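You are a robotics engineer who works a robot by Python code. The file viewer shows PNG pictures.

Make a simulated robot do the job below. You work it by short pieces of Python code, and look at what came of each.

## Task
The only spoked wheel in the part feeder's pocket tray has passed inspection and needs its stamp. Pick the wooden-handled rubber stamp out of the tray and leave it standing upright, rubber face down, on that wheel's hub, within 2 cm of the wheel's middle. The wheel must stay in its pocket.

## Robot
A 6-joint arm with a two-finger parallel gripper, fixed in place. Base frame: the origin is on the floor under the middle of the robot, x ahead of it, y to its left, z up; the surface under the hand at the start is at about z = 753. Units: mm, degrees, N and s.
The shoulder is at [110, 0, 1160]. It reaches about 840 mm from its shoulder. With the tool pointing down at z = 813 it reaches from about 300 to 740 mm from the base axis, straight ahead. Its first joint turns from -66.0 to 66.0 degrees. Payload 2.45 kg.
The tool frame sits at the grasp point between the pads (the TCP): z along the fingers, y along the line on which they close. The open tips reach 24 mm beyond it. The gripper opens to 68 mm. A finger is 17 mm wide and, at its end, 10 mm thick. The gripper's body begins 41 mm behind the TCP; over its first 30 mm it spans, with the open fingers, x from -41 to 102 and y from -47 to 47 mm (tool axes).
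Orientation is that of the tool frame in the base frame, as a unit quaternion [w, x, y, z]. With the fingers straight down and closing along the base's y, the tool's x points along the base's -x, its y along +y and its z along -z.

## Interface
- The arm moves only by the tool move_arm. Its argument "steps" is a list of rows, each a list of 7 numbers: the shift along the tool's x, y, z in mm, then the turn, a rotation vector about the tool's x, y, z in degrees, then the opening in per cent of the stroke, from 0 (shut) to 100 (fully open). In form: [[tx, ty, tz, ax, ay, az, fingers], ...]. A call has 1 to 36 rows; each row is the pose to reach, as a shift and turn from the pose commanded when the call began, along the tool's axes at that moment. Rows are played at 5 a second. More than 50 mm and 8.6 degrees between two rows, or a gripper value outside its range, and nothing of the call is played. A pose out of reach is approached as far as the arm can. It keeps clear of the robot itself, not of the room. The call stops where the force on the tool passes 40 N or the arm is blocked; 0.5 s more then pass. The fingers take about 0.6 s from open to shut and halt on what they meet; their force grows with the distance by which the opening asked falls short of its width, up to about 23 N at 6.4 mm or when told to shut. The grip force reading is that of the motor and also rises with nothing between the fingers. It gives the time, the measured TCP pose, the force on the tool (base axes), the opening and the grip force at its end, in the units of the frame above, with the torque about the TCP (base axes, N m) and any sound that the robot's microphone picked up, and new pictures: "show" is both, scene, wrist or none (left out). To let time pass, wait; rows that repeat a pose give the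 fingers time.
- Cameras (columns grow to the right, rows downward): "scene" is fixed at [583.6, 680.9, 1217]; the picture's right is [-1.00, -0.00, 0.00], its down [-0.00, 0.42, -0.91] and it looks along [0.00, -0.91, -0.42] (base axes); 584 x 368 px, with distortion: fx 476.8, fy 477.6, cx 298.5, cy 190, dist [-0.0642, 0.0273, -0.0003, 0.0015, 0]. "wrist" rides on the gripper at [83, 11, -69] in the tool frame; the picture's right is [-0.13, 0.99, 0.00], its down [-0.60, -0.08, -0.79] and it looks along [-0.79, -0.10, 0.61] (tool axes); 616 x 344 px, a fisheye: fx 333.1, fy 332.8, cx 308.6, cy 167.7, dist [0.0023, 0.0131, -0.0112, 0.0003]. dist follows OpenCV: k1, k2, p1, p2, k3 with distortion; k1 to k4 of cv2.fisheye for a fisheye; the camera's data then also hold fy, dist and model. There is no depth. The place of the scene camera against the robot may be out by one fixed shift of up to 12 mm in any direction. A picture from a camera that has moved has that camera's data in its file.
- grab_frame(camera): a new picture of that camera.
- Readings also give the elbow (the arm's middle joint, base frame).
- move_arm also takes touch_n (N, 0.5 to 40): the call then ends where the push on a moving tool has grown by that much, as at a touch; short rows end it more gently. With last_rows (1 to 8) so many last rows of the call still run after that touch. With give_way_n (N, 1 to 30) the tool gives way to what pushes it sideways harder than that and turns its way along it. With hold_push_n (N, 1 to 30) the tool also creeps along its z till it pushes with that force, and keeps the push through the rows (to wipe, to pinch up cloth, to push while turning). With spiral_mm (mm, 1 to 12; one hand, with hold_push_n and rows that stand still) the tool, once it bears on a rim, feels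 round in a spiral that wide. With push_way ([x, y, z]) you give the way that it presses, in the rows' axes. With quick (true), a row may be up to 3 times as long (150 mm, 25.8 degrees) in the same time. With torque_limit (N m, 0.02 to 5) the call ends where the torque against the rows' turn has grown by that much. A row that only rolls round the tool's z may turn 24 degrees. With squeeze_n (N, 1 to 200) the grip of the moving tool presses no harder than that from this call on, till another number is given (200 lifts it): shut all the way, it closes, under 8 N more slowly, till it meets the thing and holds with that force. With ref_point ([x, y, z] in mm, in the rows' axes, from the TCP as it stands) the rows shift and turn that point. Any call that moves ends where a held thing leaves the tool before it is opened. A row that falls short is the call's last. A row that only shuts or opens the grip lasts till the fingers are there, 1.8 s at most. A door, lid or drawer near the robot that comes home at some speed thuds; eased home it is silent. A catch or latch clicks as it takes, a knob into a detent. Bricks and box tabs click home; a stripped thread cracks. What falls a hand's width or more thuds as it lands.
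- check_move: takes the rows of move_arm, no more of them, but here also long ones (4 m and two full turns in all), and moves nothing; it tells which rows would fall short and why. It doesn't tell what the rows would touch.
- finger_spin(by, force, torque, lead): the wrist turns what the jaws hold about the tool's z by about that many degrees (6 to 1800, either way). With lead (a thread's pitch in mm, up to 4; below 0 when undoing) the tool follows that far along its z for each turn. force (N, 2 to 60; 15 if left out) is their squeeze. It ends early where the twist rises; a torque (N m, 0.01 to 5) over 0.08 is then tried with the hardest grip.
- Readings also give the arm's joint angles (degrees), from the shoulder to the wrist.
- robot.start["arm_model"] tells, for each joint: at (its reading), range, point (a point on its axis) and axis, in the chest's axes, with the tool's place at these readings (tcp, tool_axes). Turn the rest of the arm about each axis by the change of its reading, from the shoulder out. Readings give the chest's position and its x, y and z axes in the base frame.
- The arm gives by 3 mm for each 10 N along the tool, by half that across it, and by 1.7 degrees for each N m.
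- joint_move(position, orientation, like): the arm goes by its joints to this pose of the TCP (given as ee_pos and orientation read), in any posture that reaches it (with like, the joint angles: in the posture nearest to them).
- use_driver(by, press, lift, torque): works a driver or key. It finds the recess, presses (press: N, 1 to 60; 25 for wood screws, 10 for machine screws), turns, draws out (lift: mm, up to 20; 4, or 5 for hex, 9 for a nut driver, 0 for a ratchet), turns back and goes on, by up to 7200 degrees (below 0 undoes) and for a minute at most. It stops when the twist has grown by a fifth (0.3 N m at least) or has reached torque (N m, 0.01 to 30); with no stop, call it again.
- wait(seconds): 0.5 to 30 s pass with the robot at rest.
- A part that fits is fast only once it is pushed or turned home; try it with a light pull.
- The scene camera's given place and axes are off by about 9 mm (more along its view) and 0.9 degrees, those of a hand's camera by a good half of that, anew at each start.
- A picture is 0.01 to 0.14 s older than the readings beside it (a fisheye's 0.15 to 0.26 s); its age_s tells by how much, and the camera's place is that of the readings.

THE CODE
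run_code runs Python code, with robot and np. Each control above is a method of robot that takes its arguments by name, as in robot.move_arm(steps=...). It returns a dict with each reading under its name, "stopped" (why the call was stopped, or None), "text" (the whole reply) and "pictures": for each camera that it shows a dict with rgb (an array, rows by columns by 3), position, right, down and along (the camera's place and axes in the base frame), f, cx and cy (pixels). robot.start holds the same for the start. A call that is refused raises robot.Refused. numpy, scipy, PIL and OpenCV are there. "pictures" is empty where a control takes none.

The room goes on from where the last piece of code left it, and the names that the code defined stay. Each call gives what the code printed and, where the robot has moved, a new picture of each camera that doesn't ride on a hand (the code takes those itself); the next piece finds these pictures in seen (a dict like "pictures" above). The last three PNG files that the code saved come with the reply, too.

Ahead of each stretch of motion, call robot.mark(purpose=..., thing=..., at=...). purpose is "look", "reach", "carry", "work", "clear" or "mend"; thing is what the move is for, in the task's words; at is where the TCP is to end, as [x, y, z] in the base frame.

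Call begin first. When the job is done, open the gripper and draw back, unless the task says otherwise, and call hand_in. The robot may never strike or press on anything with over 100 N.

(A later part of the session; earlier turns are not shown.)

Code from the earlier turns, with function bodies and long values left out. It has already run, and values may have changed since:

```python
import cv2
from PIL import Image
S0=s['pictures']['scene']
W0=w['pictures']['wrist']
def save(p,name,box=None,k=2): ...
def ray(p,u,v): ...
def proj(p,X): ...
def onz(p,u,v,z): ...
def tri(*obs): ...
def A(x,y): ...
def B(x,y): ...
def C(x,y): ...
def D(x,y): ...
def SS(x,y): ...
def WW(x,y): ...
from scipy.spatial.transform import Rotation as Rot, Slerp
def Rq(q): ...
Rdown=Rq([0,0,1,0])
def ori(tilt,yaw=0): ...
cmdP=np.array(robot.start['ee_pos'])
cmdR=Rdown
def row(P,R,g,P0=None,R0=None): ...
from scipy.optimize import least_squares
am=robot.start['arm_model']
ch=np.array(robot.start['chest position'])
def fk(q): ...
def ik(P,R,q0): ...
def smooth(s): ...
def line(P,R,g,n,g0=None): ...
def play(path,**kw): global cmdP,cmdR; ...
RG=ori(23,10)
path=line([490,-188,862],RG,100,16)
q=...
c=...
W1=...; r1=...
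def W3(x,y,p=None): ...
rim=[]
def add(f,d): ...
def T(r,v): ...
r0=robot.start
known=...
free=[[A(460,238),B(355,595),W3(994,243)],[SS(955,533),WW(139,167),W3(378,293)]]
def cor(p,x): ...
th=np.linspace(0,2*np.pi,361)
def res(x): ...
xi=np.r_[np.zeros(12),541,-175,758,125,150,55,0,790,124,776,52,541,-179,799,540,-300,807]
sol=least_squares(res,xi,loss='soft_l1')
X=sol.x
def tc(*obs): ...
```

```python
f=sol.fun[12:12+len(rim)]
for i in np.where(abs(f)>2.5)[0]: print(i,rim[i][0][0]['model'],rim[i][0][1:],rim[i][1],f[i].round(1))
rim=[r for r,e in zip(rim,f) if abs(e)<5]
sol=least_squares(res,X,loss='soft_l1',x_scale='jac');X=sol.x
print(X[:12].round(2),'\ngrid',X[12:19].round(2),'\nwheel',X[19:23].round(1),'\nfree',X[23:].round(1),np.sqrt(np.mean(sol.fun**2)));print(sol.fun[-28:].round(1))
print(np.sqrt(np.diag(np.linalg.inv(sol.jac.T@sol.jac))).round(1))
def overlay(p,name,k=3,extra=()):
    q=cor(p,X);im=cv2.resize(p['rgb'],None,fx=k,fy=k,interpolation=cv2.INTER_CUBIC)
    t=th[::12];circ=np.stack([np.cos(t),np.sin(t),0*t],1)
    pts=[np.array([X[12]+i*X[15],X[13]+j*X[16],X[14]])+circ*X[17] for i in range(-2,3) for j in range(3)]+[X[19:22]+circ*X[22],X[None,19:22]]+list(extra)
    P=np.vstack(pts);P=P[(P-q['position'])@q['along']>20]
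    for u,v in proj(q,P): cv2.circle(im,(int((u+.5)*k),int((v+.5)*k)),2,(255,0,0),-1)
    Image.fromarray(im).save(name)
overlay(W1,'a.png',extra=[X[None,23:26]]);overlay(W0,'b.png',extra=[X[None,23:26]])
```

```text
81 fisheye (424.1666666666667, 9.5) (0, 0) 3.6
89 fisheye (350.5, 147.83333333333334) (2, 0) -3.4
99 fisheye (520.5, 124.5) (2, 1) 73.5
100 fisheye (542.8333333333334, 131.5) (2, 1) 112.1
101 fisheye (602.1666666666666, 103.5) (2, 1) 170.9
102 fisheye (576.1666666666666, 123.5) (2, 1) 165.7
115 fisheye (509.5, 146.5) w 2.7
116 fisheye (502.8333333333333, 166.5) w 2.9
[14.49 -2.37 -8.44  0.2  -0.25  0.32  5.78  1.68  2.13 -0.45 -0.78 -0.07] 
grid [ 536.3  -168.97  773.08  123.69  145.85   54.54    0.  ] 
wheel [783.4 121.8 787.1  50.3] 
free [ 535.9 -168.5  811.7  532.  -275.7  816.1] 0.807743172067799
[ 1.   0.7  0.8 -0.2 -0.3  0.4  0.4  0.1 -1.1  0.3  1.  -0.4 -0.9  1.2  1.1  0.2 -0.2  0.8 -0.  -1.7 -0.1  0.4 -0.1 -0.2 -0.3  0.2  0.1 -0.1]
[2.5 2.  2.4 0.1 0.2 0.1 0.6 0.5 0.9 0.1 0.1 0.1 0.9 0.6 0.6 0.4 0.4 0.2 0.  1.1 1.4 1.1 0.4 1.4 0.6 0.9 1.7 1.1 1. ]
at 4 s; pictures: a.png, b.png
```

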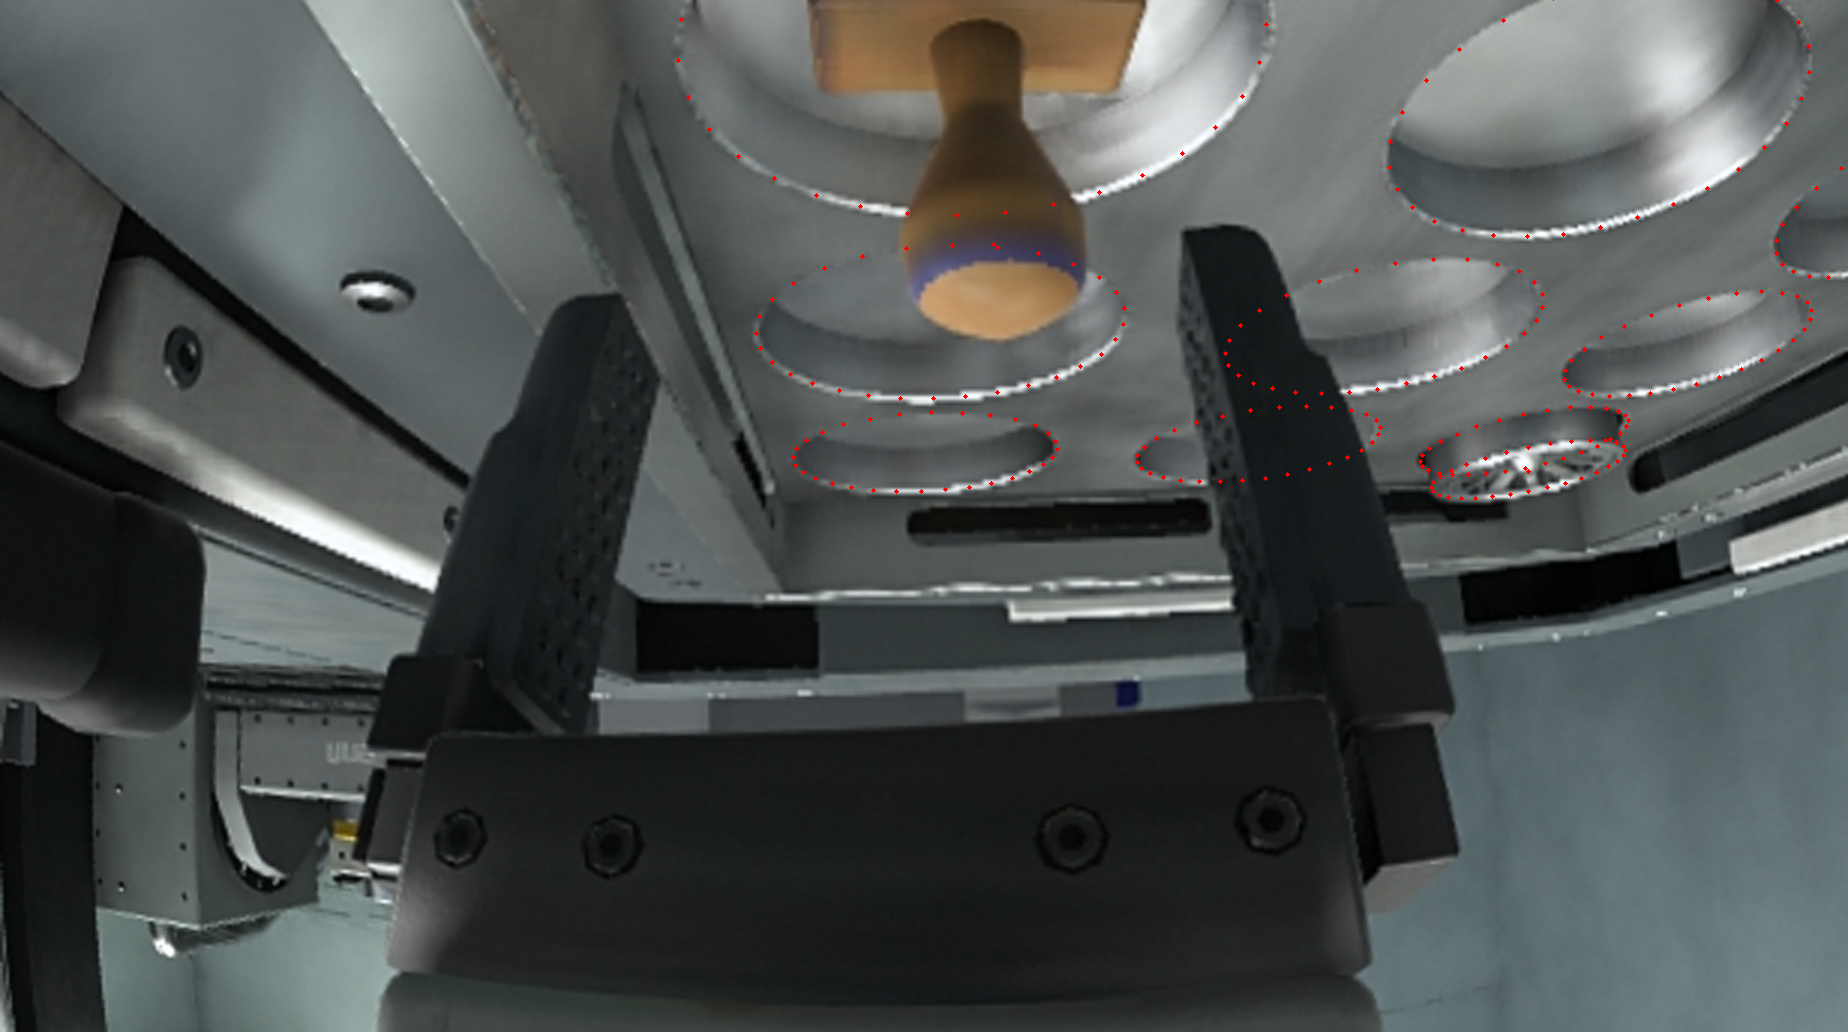

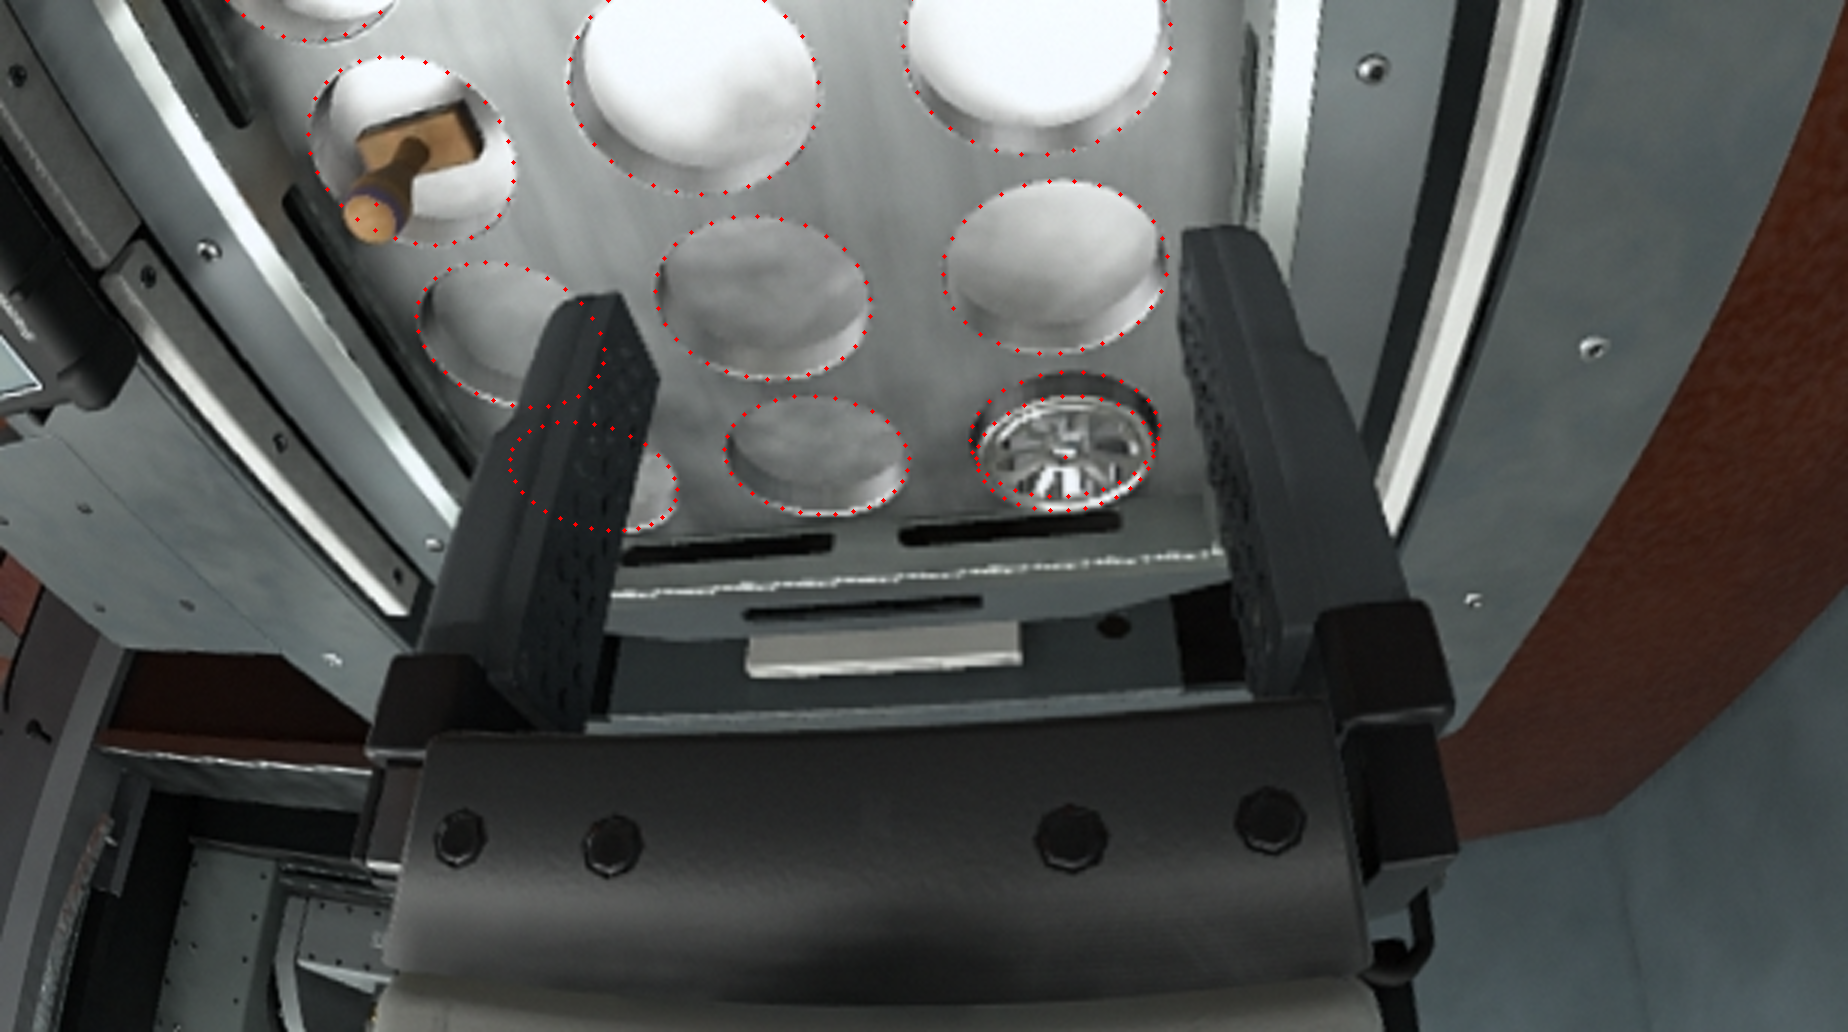

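```python
print('frame edge',onz(cor(W1,X),*W3(555,190)[1:],816),onz(cor(S0,X),*SS(955,557)[1:],816))
G=np.array([535.5,-168.7,811.5])
robot.mark(purpose='reach',thing='wooden-handled rubber stamp',at=G.tolist())
r2=play(line(G,RG,80,8,g0=100),touch_n=None) if False else play(line(G,RG,80,8,g0=100))
S2=robot.grab_frame(camera='scene')['pictures']['scene'];W2=robot.grab_frame(camera='wrist')['pictures']['wrist']
save(S2,'s1.png',(270,130,410,245),k=8);overlay(W2,'w1.png',extra=[np.array([T(r2,[0,y,0]) for y in (-27,-15.5,0,15.5,27)])])
```

```text
frame edge [ 506.2894574  -234.01707752  816.        ] [ 533.38513526 -231.60119746  816.        ]
time_s: 5.9
ee_pos: [536.6, -168.2, 812.7]
orientation: [0.199, -0.084, 0.976, 0.017]
force: [-0.2, 0.7, -0.9]
moment: [0.02, 0.01, -0.03]
opening: 55.6
gripper_force: 0.0
joint angles: [26.7, 58.9, 0.0, 106.5, 107.2, 14.0, -141.9]
elbow: [364.2, -127.0, 1300.1]
joints allow a turn about the tool's z of: [310.0, -30.0]
chest position: [109.3, -0.2, 1160.5]
chest axes: [[1.0, 0.0, 0.0], [0.0, 1.0, 0.0], [0.0, 0.0, 1.0]]
at 6 s; pictures: scene, s1.png, w1.png
```

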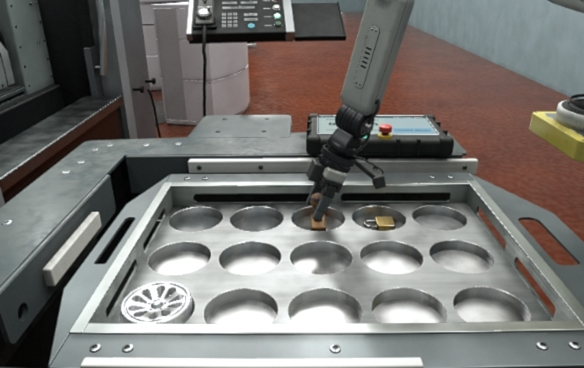

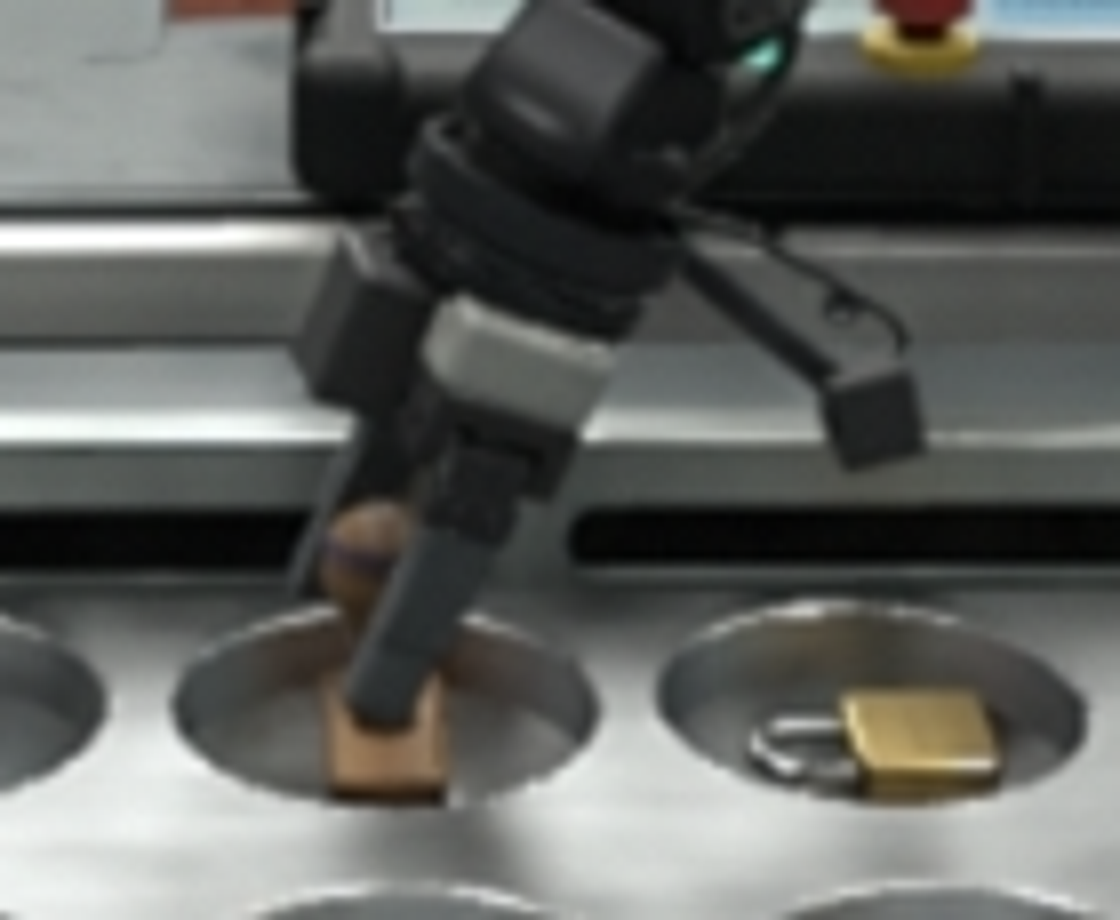

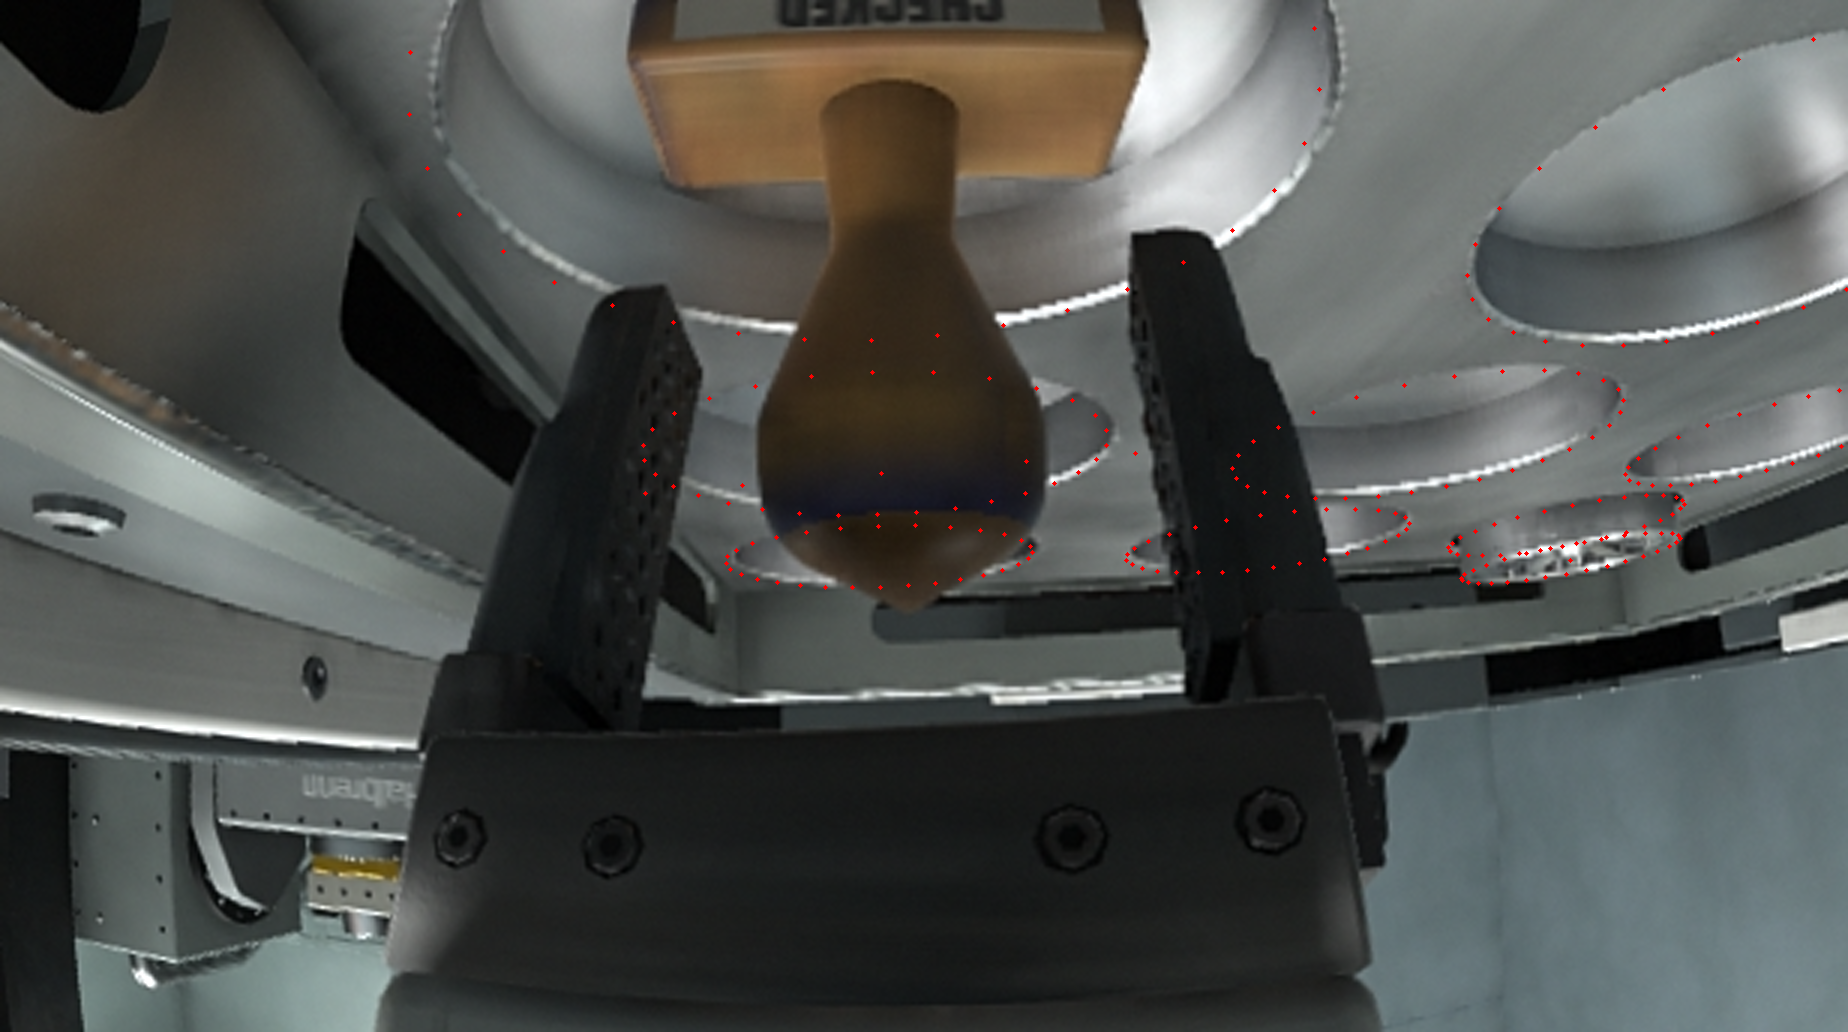

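```python
g=robot.grab_frame(camera='wrist');W2b=g['pictures']['wrist'];print(g['text'],W2b['position'],W2['position'],W2b['age_s'])
overlay(W2b,'w1.png',extra=[np.array([T(r2,[0,y,0]) for y in (-27,-15.5,0,15.5,27)])])
print(tc(A(460,238),W3(902,455,W2b)))
print(proj(cor(S2,X),[T(r2,[0,37.8,24]),T(r2,[0,-27.8,24]),T(r2,[0,0,0])])*8+4-np.array([270,130])*8)
```

```text
taken [ 432.2 -174.4  841.2] [ 432.2 -174.4  841.2] 0.221
(array([ 535.2, -166.5,  812.5]), [1.5, 1.5])
[[375.40974693 712.9183337 ]
 [323.86596636 595.29349315]
 [382.49228388 560.84180086]]
at 6 s; pictures: w1.png
```

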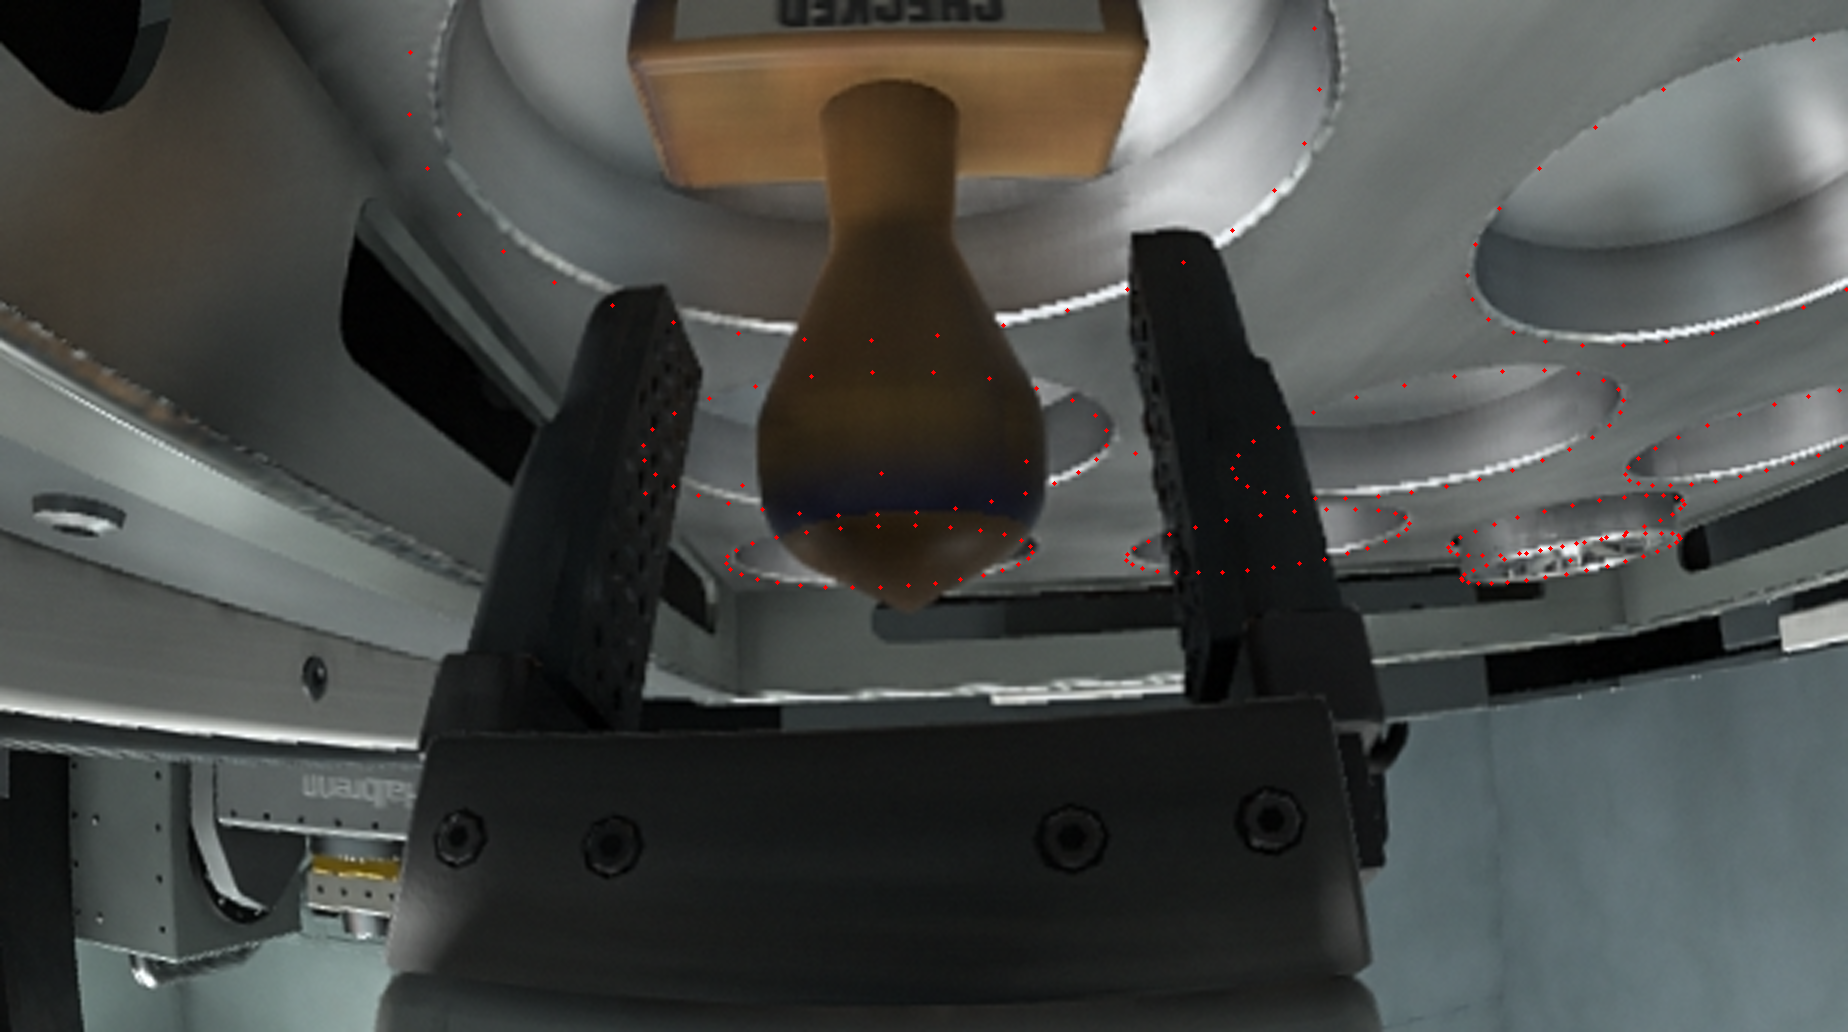

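```python
G2=G+RG.apply([0,2.1,0])+[-0.5,0,-1.5]
robot.mark(purpose='reach',thing='wooden-handled rubber stamp',at=G2.round(1).tolist())
r3=play([((G+G2)/2,RG,68),(G2,RG,58),(G2,RG,48),(G2,RG,0)])
S3=robot.grab_frame(camera='scene')['pictures']['scene'];W3p=robot.grab_frame(camera='wrist')['pictures']['wrist']
save(S3,'s1.png',(270,130,410,245),k=8);save(W3p,'w1.png',k=3)
```

```text
time_s: 7.4
ee_pos: [534.5, -165.6, 811.4]
orientation: [0.199, -0.085, 0.976, 0.018]
force: [0.3, 0.4, -0.3]
mean force: [0.08, -0.01, -0.04]
moment: [0.01, -0.03, 0.0]
opening: 30.0
gripper_force: 23.4
joint angles: [26.4, 58.8, 0.0, 106.9, 108.5, 14.1, -143.1]
elbow: [366.0, -128.5, 1303.2]
joints allow a turn about the tool's z of: [310.0, -30.0]
chest position: [109.3, -0.2, 1160.5]
chest axes: [[1.0, 0.0, 0.0], [0.0, 1.0, 0.0], [0.0, 0.0, 1.0]]
at 7 s; pictures: scene, s1.png, w1.png
```

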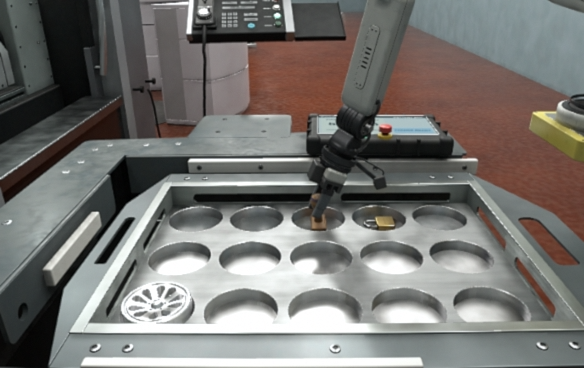

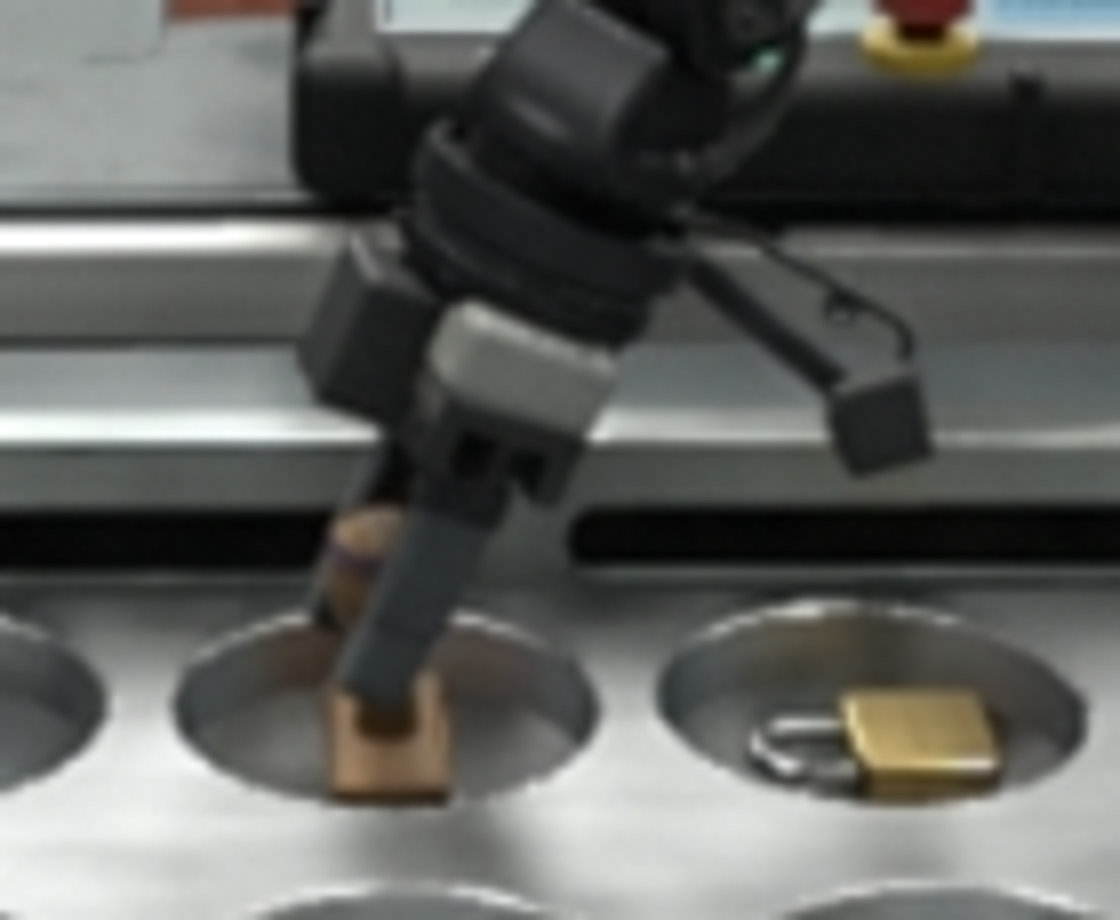

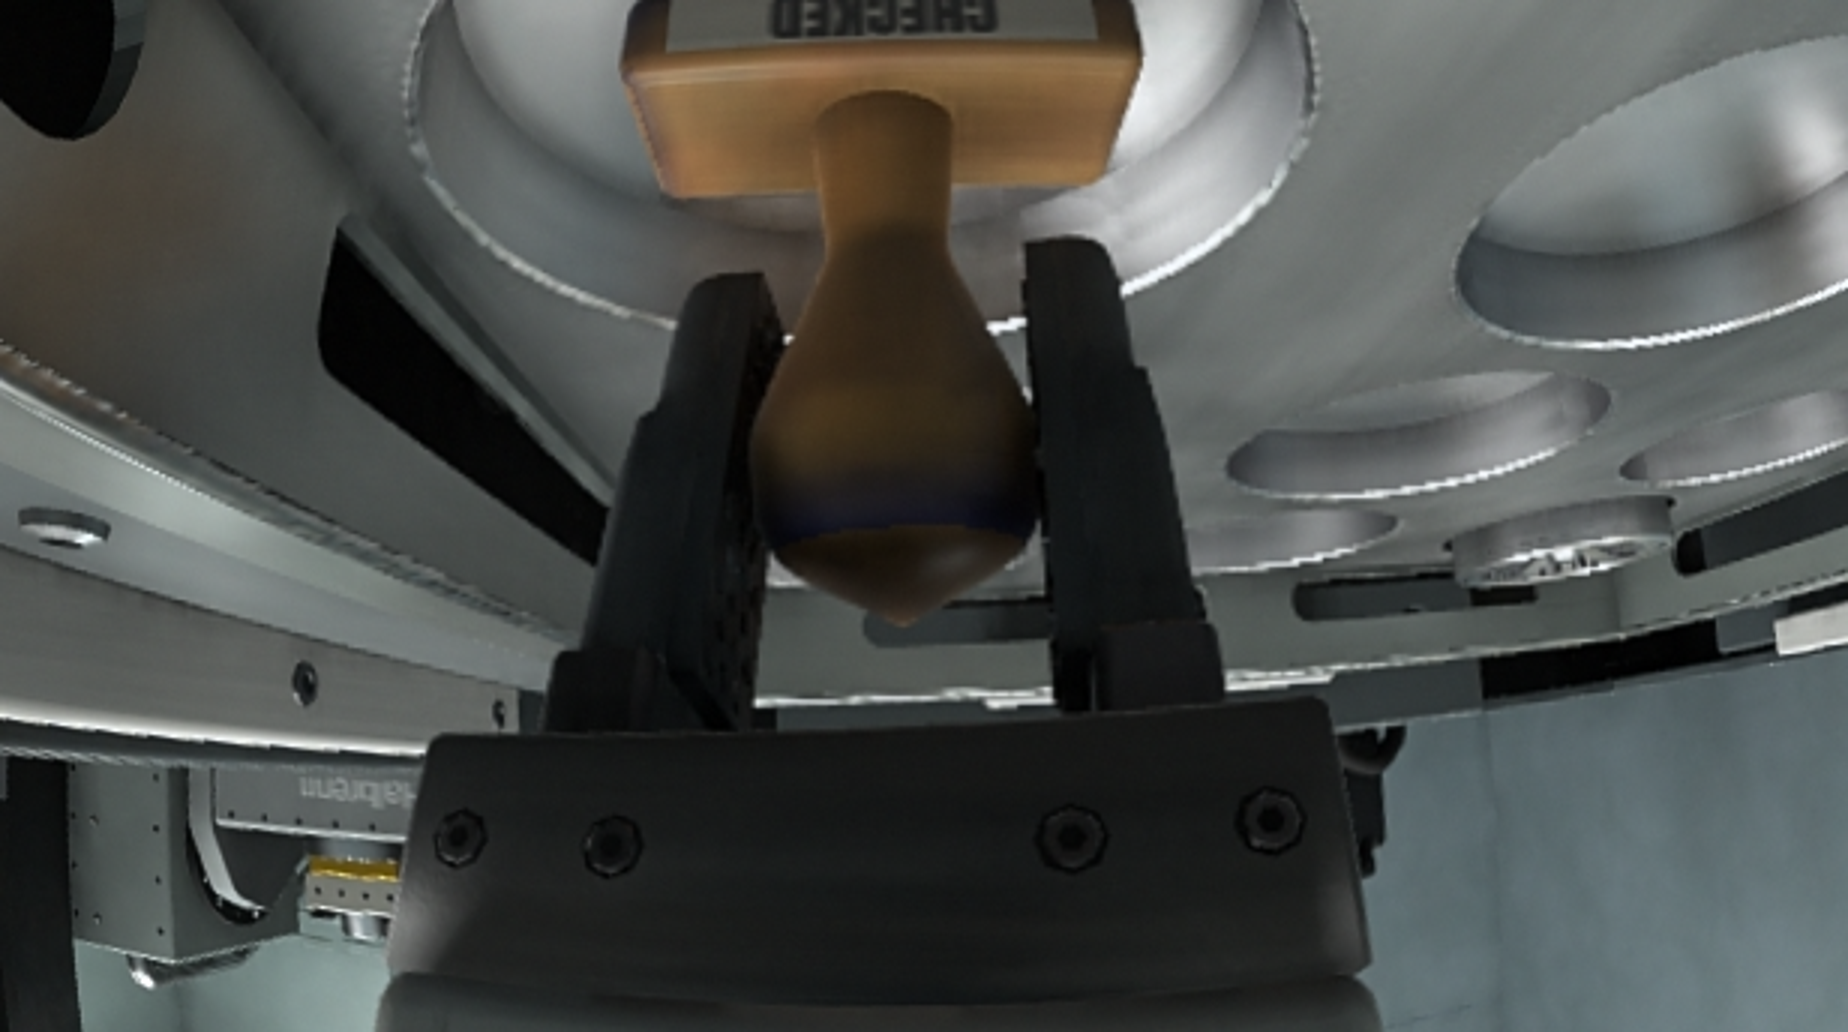

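```python
def bez(pts,R,g,n):
    pts=np.array([cmdP]+[np.array(p,float) for p in pts]);out=[];sl=Slerp([0,1],Rot.concatenate([cmdR,R]))
    for i in range(1,n+1):
        s=smooth(i/n);p=pts
        while len(p)>1:p=p[:-1]*(1-s)+p[1:]*s
        out.append((p[0],sl(s),g))
    return out
path=bez([G2+[0,0,85],[580,-120,888],[735,55,878]],RG,0,20)
q=np.array(r3['joint angles'])
for P,R,g in path:
    q,e=ik(P,R,q);print(P.round(0),q.round(0),round(e,1))
c=robot.check_move(steps=[row(*p) for p in path]+[row([783,122,865],RG,0),row([783,122,835],RG,0)]);print(c['text'])
if 'every row' in c['text']:
    robot.mark(purpose='carry',thing="rubber stamp to the spoked wheel's hub",at=[783,122,845])
    r4=play(path)
    S4=robot.grab_frame(camera='scene')['pictures']['scene'];W4=robot.grab_frame(camera='wrist')['pictures']['wrist']
    save(S4,'s1.png',(100,180,260,335),k=7);save(W4,'w1.png',k=3);overlay(W4,'w2.png')
```

```text
[ 535. -167.  812.] [  27.   59.   -0.  107.  108.   14. -143.] 0.0
[ 535. -167.  817.] [  27.   58.   -0.  107.  106.   14. -141.] 0.0
[ 535. -166.  824.] [  26.   57.    0.  108.  104.   14. -139.] 0.0
[ 536. -165.  834.] [  26.   55.    0.  109.  101.   14. -135.] 0.0
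[ 538. -163.  843.] [  26.   54.    0.  109.   97.   13. -131.] 0.0
[ 542. -159.  853.] [  25.   52.    0.  110.   94.   13. -127.] 0.0
[ 547. -154.  862.] [  24.   51.    0.  110.   89.   13. -121.] 0.0
[ 554. -146.  869.] [  23.   50.    0.  110.   85.   12. -116.] 0.0
[ 564. -135.  875.] [  21.   49.    0.  109.   80.   12. -109.] 0.0
[ 577. -121.  880.] [  18.   49.    0.  107.   75.   11. -101.] 0.0
[ 592. -105.  882.] [ 16.  50.   0. 105.  68.  11. -91.] 0.0
[609. -86. 884.] [ 13.  50.   0. 103.  59.  10. -79.] 0.0
[629. -64. 884.] [ 10.  52.   0.  99.  47.  10. -65.] 0.0
[649. -41. 883.] [  6.  54.   0.  95.  35.  11. -50.] 0.0
[670. -18. 882.] [  3.  56.   0.  90.  25.  13. -37.] 0.0
[690.   4. 881.] [  1.  58.   0.  85.  17.  15. -26.] 0.0
[708.  25. 880.] [ -1.  61.   0.  80.  12.  17. -19.] 0.0
[722.  41. 879.] [ -3.  63.   0.  75.   8.  19. -14.] 0.0
[732.  51. 878.] [ -4.  65.   0.  72.   7.  21. -12.] 0.0
[735.  55. 878.] [ -4.  65.   0.  71.   6.  21. -11.] 0.0
every row is in reach
time_s: 11.8
ee_pos: [737.9, 55.9, 878.0]
orientation: [0.198, -0.084, 0.976, 0.016]
force: [-0.3, -0.3, -1.0]
moment: [0.03, 0.01, 0.0]
opening: 30.0
gripper_force: 23.1
joint angles: [-4.5, 65.6, 0.0, 69.8, 5.5, 21.8, -10.1]
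elbow: [410.5, 24.4, 1264.1]
joints allow a turn about the tool's z of: [180.0, -160.0]
chest position: [109.3, -0.2, 1160.5]
chest axes: [[1.0, 0.0, 0.0], [0.0, 1.0, 0.0], [0.0, 0.0, 1.0]]
at 12 s; pictures: scene, s1.png, w1.png, w2.png
```

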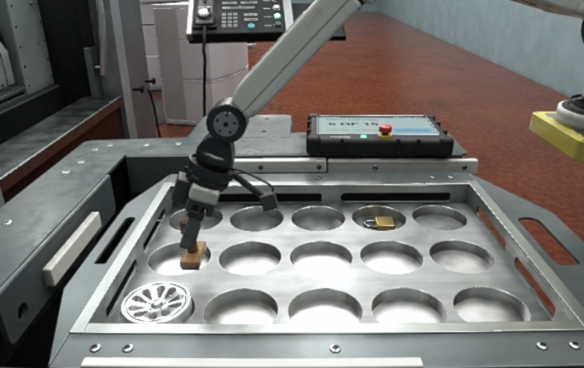

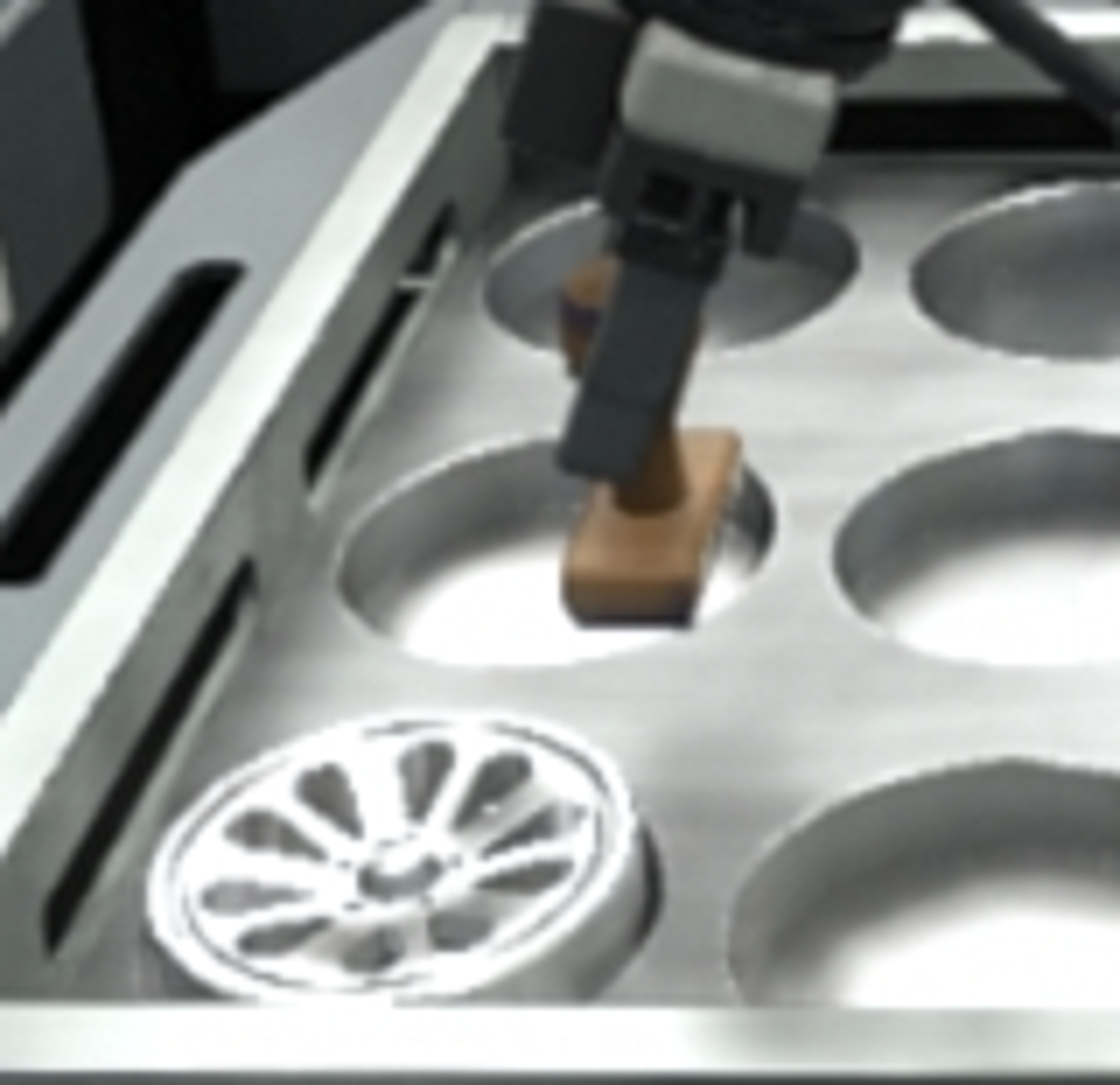

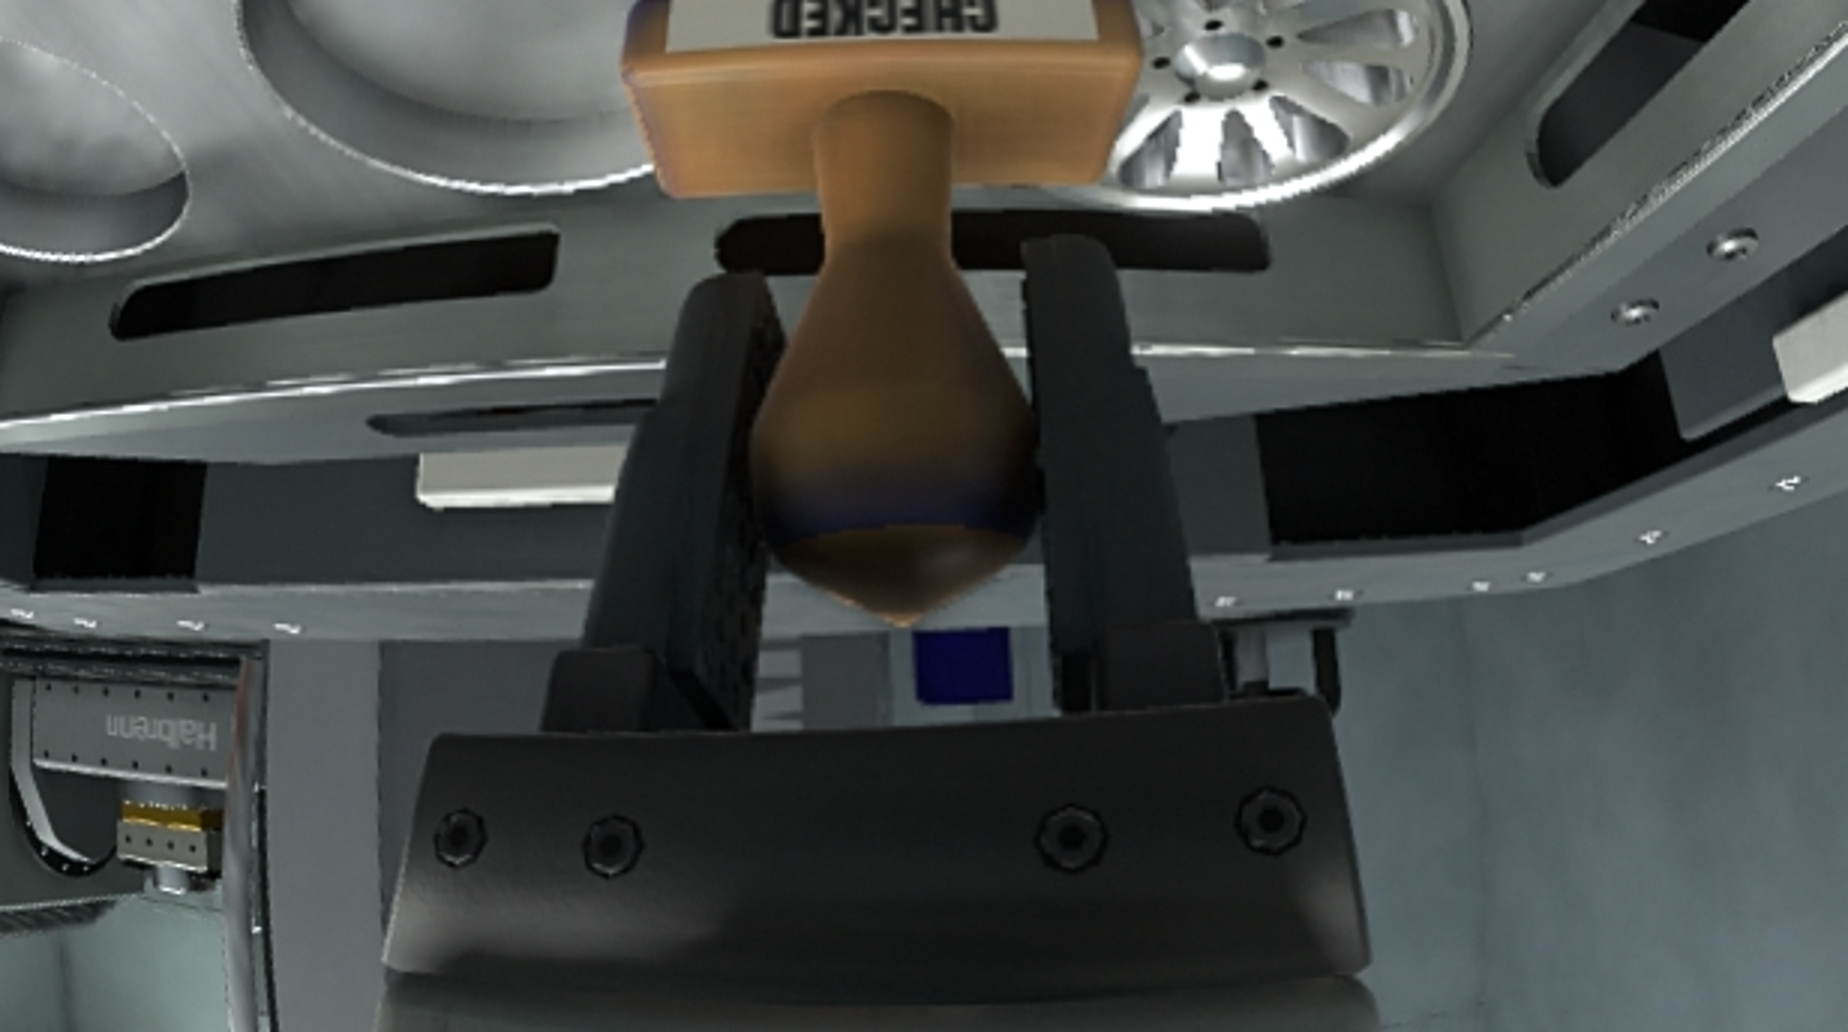

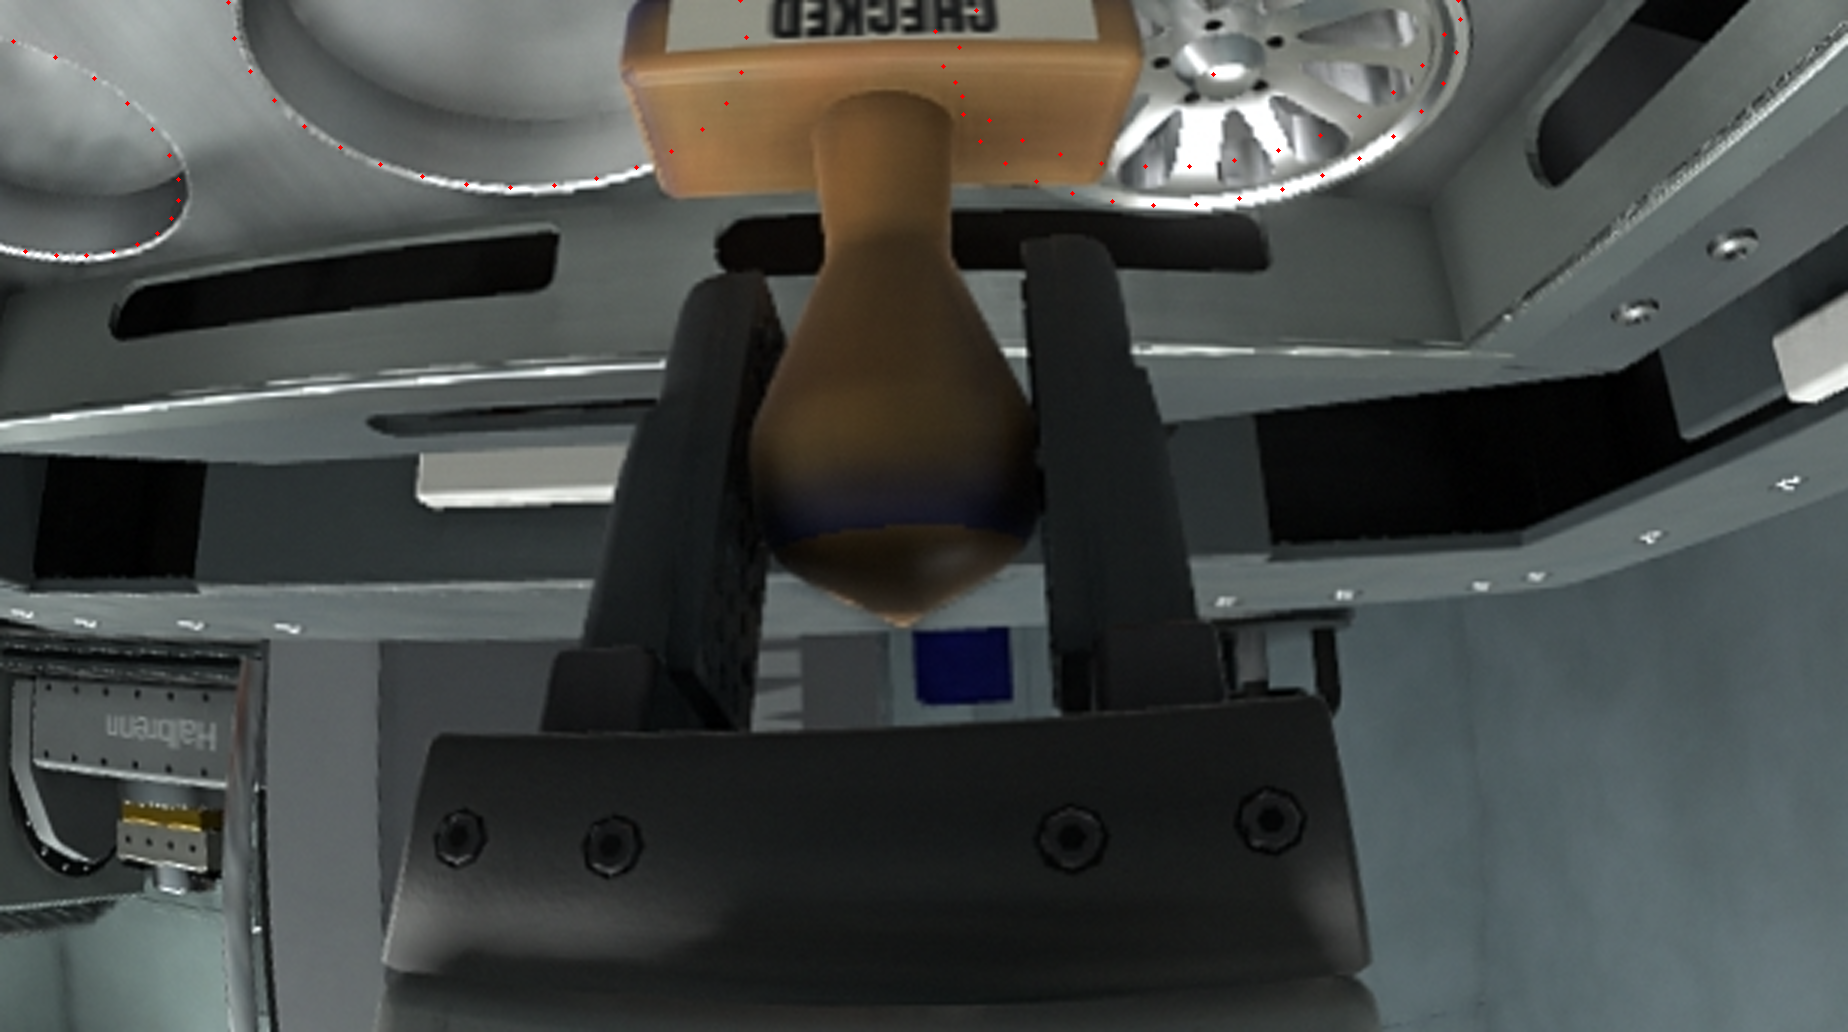

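```python
def E(x,y,p=None):return (S4 if p is None else p,100+x/7-.5,180+y/7-.5)
bolts=np.array([(1213,23),(1275,42),(1261,87),(1191,98),(1161,62)]);bc=bolts.mean(0)
print('hub',tc(E(400,874),W3(*bc,W4)),tc(E(400,874),W3(*bc,W4),D(500,1008)))
for z in (781,784,787): print(z,np.mean([onz(cor(W4,X),*W3(*b)[1:],z) for b in bolts],0).round(1))
p4=np.array(r4['ee_pos'])
cs=[tc(E(698,582),W3(1138,52,W4)),tc(E(565,575),W3(1103,182,W4)),tc(E(740,432),W3(624,70,W4))]
for c in cs: print(c,(c[0]-p4).round(1))
cc=np.array([onz(cor(W4,X),*W3(*b)[1:],p4[2]-44) for b in [(1138,52),(1103,182),(662,197),(624,70)]]);print((cc-p4).round(1),(cc.mean(0)-p4).round(1))
print('knob',tc(E(632,320),W3(895,472,W4))[0]-p4)
print('rubber bottom edge',onz(cor(S4,X),*E(632,629)[1:],p4[2]-58.4)-p4)
save(W4,'a.png',(360,0,500,80),9)
```

```text
hub (array([783.1, 124. , 783.3]), [0.5, 0.5]) (array([783.3, 123. , 783.2]), [0.9, 1.0, 1.3])
781 [786.8 125.5 781. ]
784 [783.3 123.8 784. ]
787 [779.7 122.2 787. ]
(array([722.8,  86.5, 832.6]), [1.5, 1.5]) [-15.1  30.6 -45.4]
(array([750.5,  87.2, 834.1]), [0.7, 0.7]) [ 12.6  31.3 -43.9]
(array([723.6,  27.4, 834.1]), [0.7, 0.7]) [-14.3 -28.5 -43.9]
[[-14.5  30.  -44. ]
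 [ 14.   31.4 -44. ]
 [ 15.1 -29.9 -44. ]
 [-13.2 -29.  -44. ]] [  0.3   0.6 -44. ]
knob [-0.5  1.   1.2]
rubber bottom edge [ -0.64099904  31.06582234 -58.4       ]
at 12 s; pictures: a.png
```

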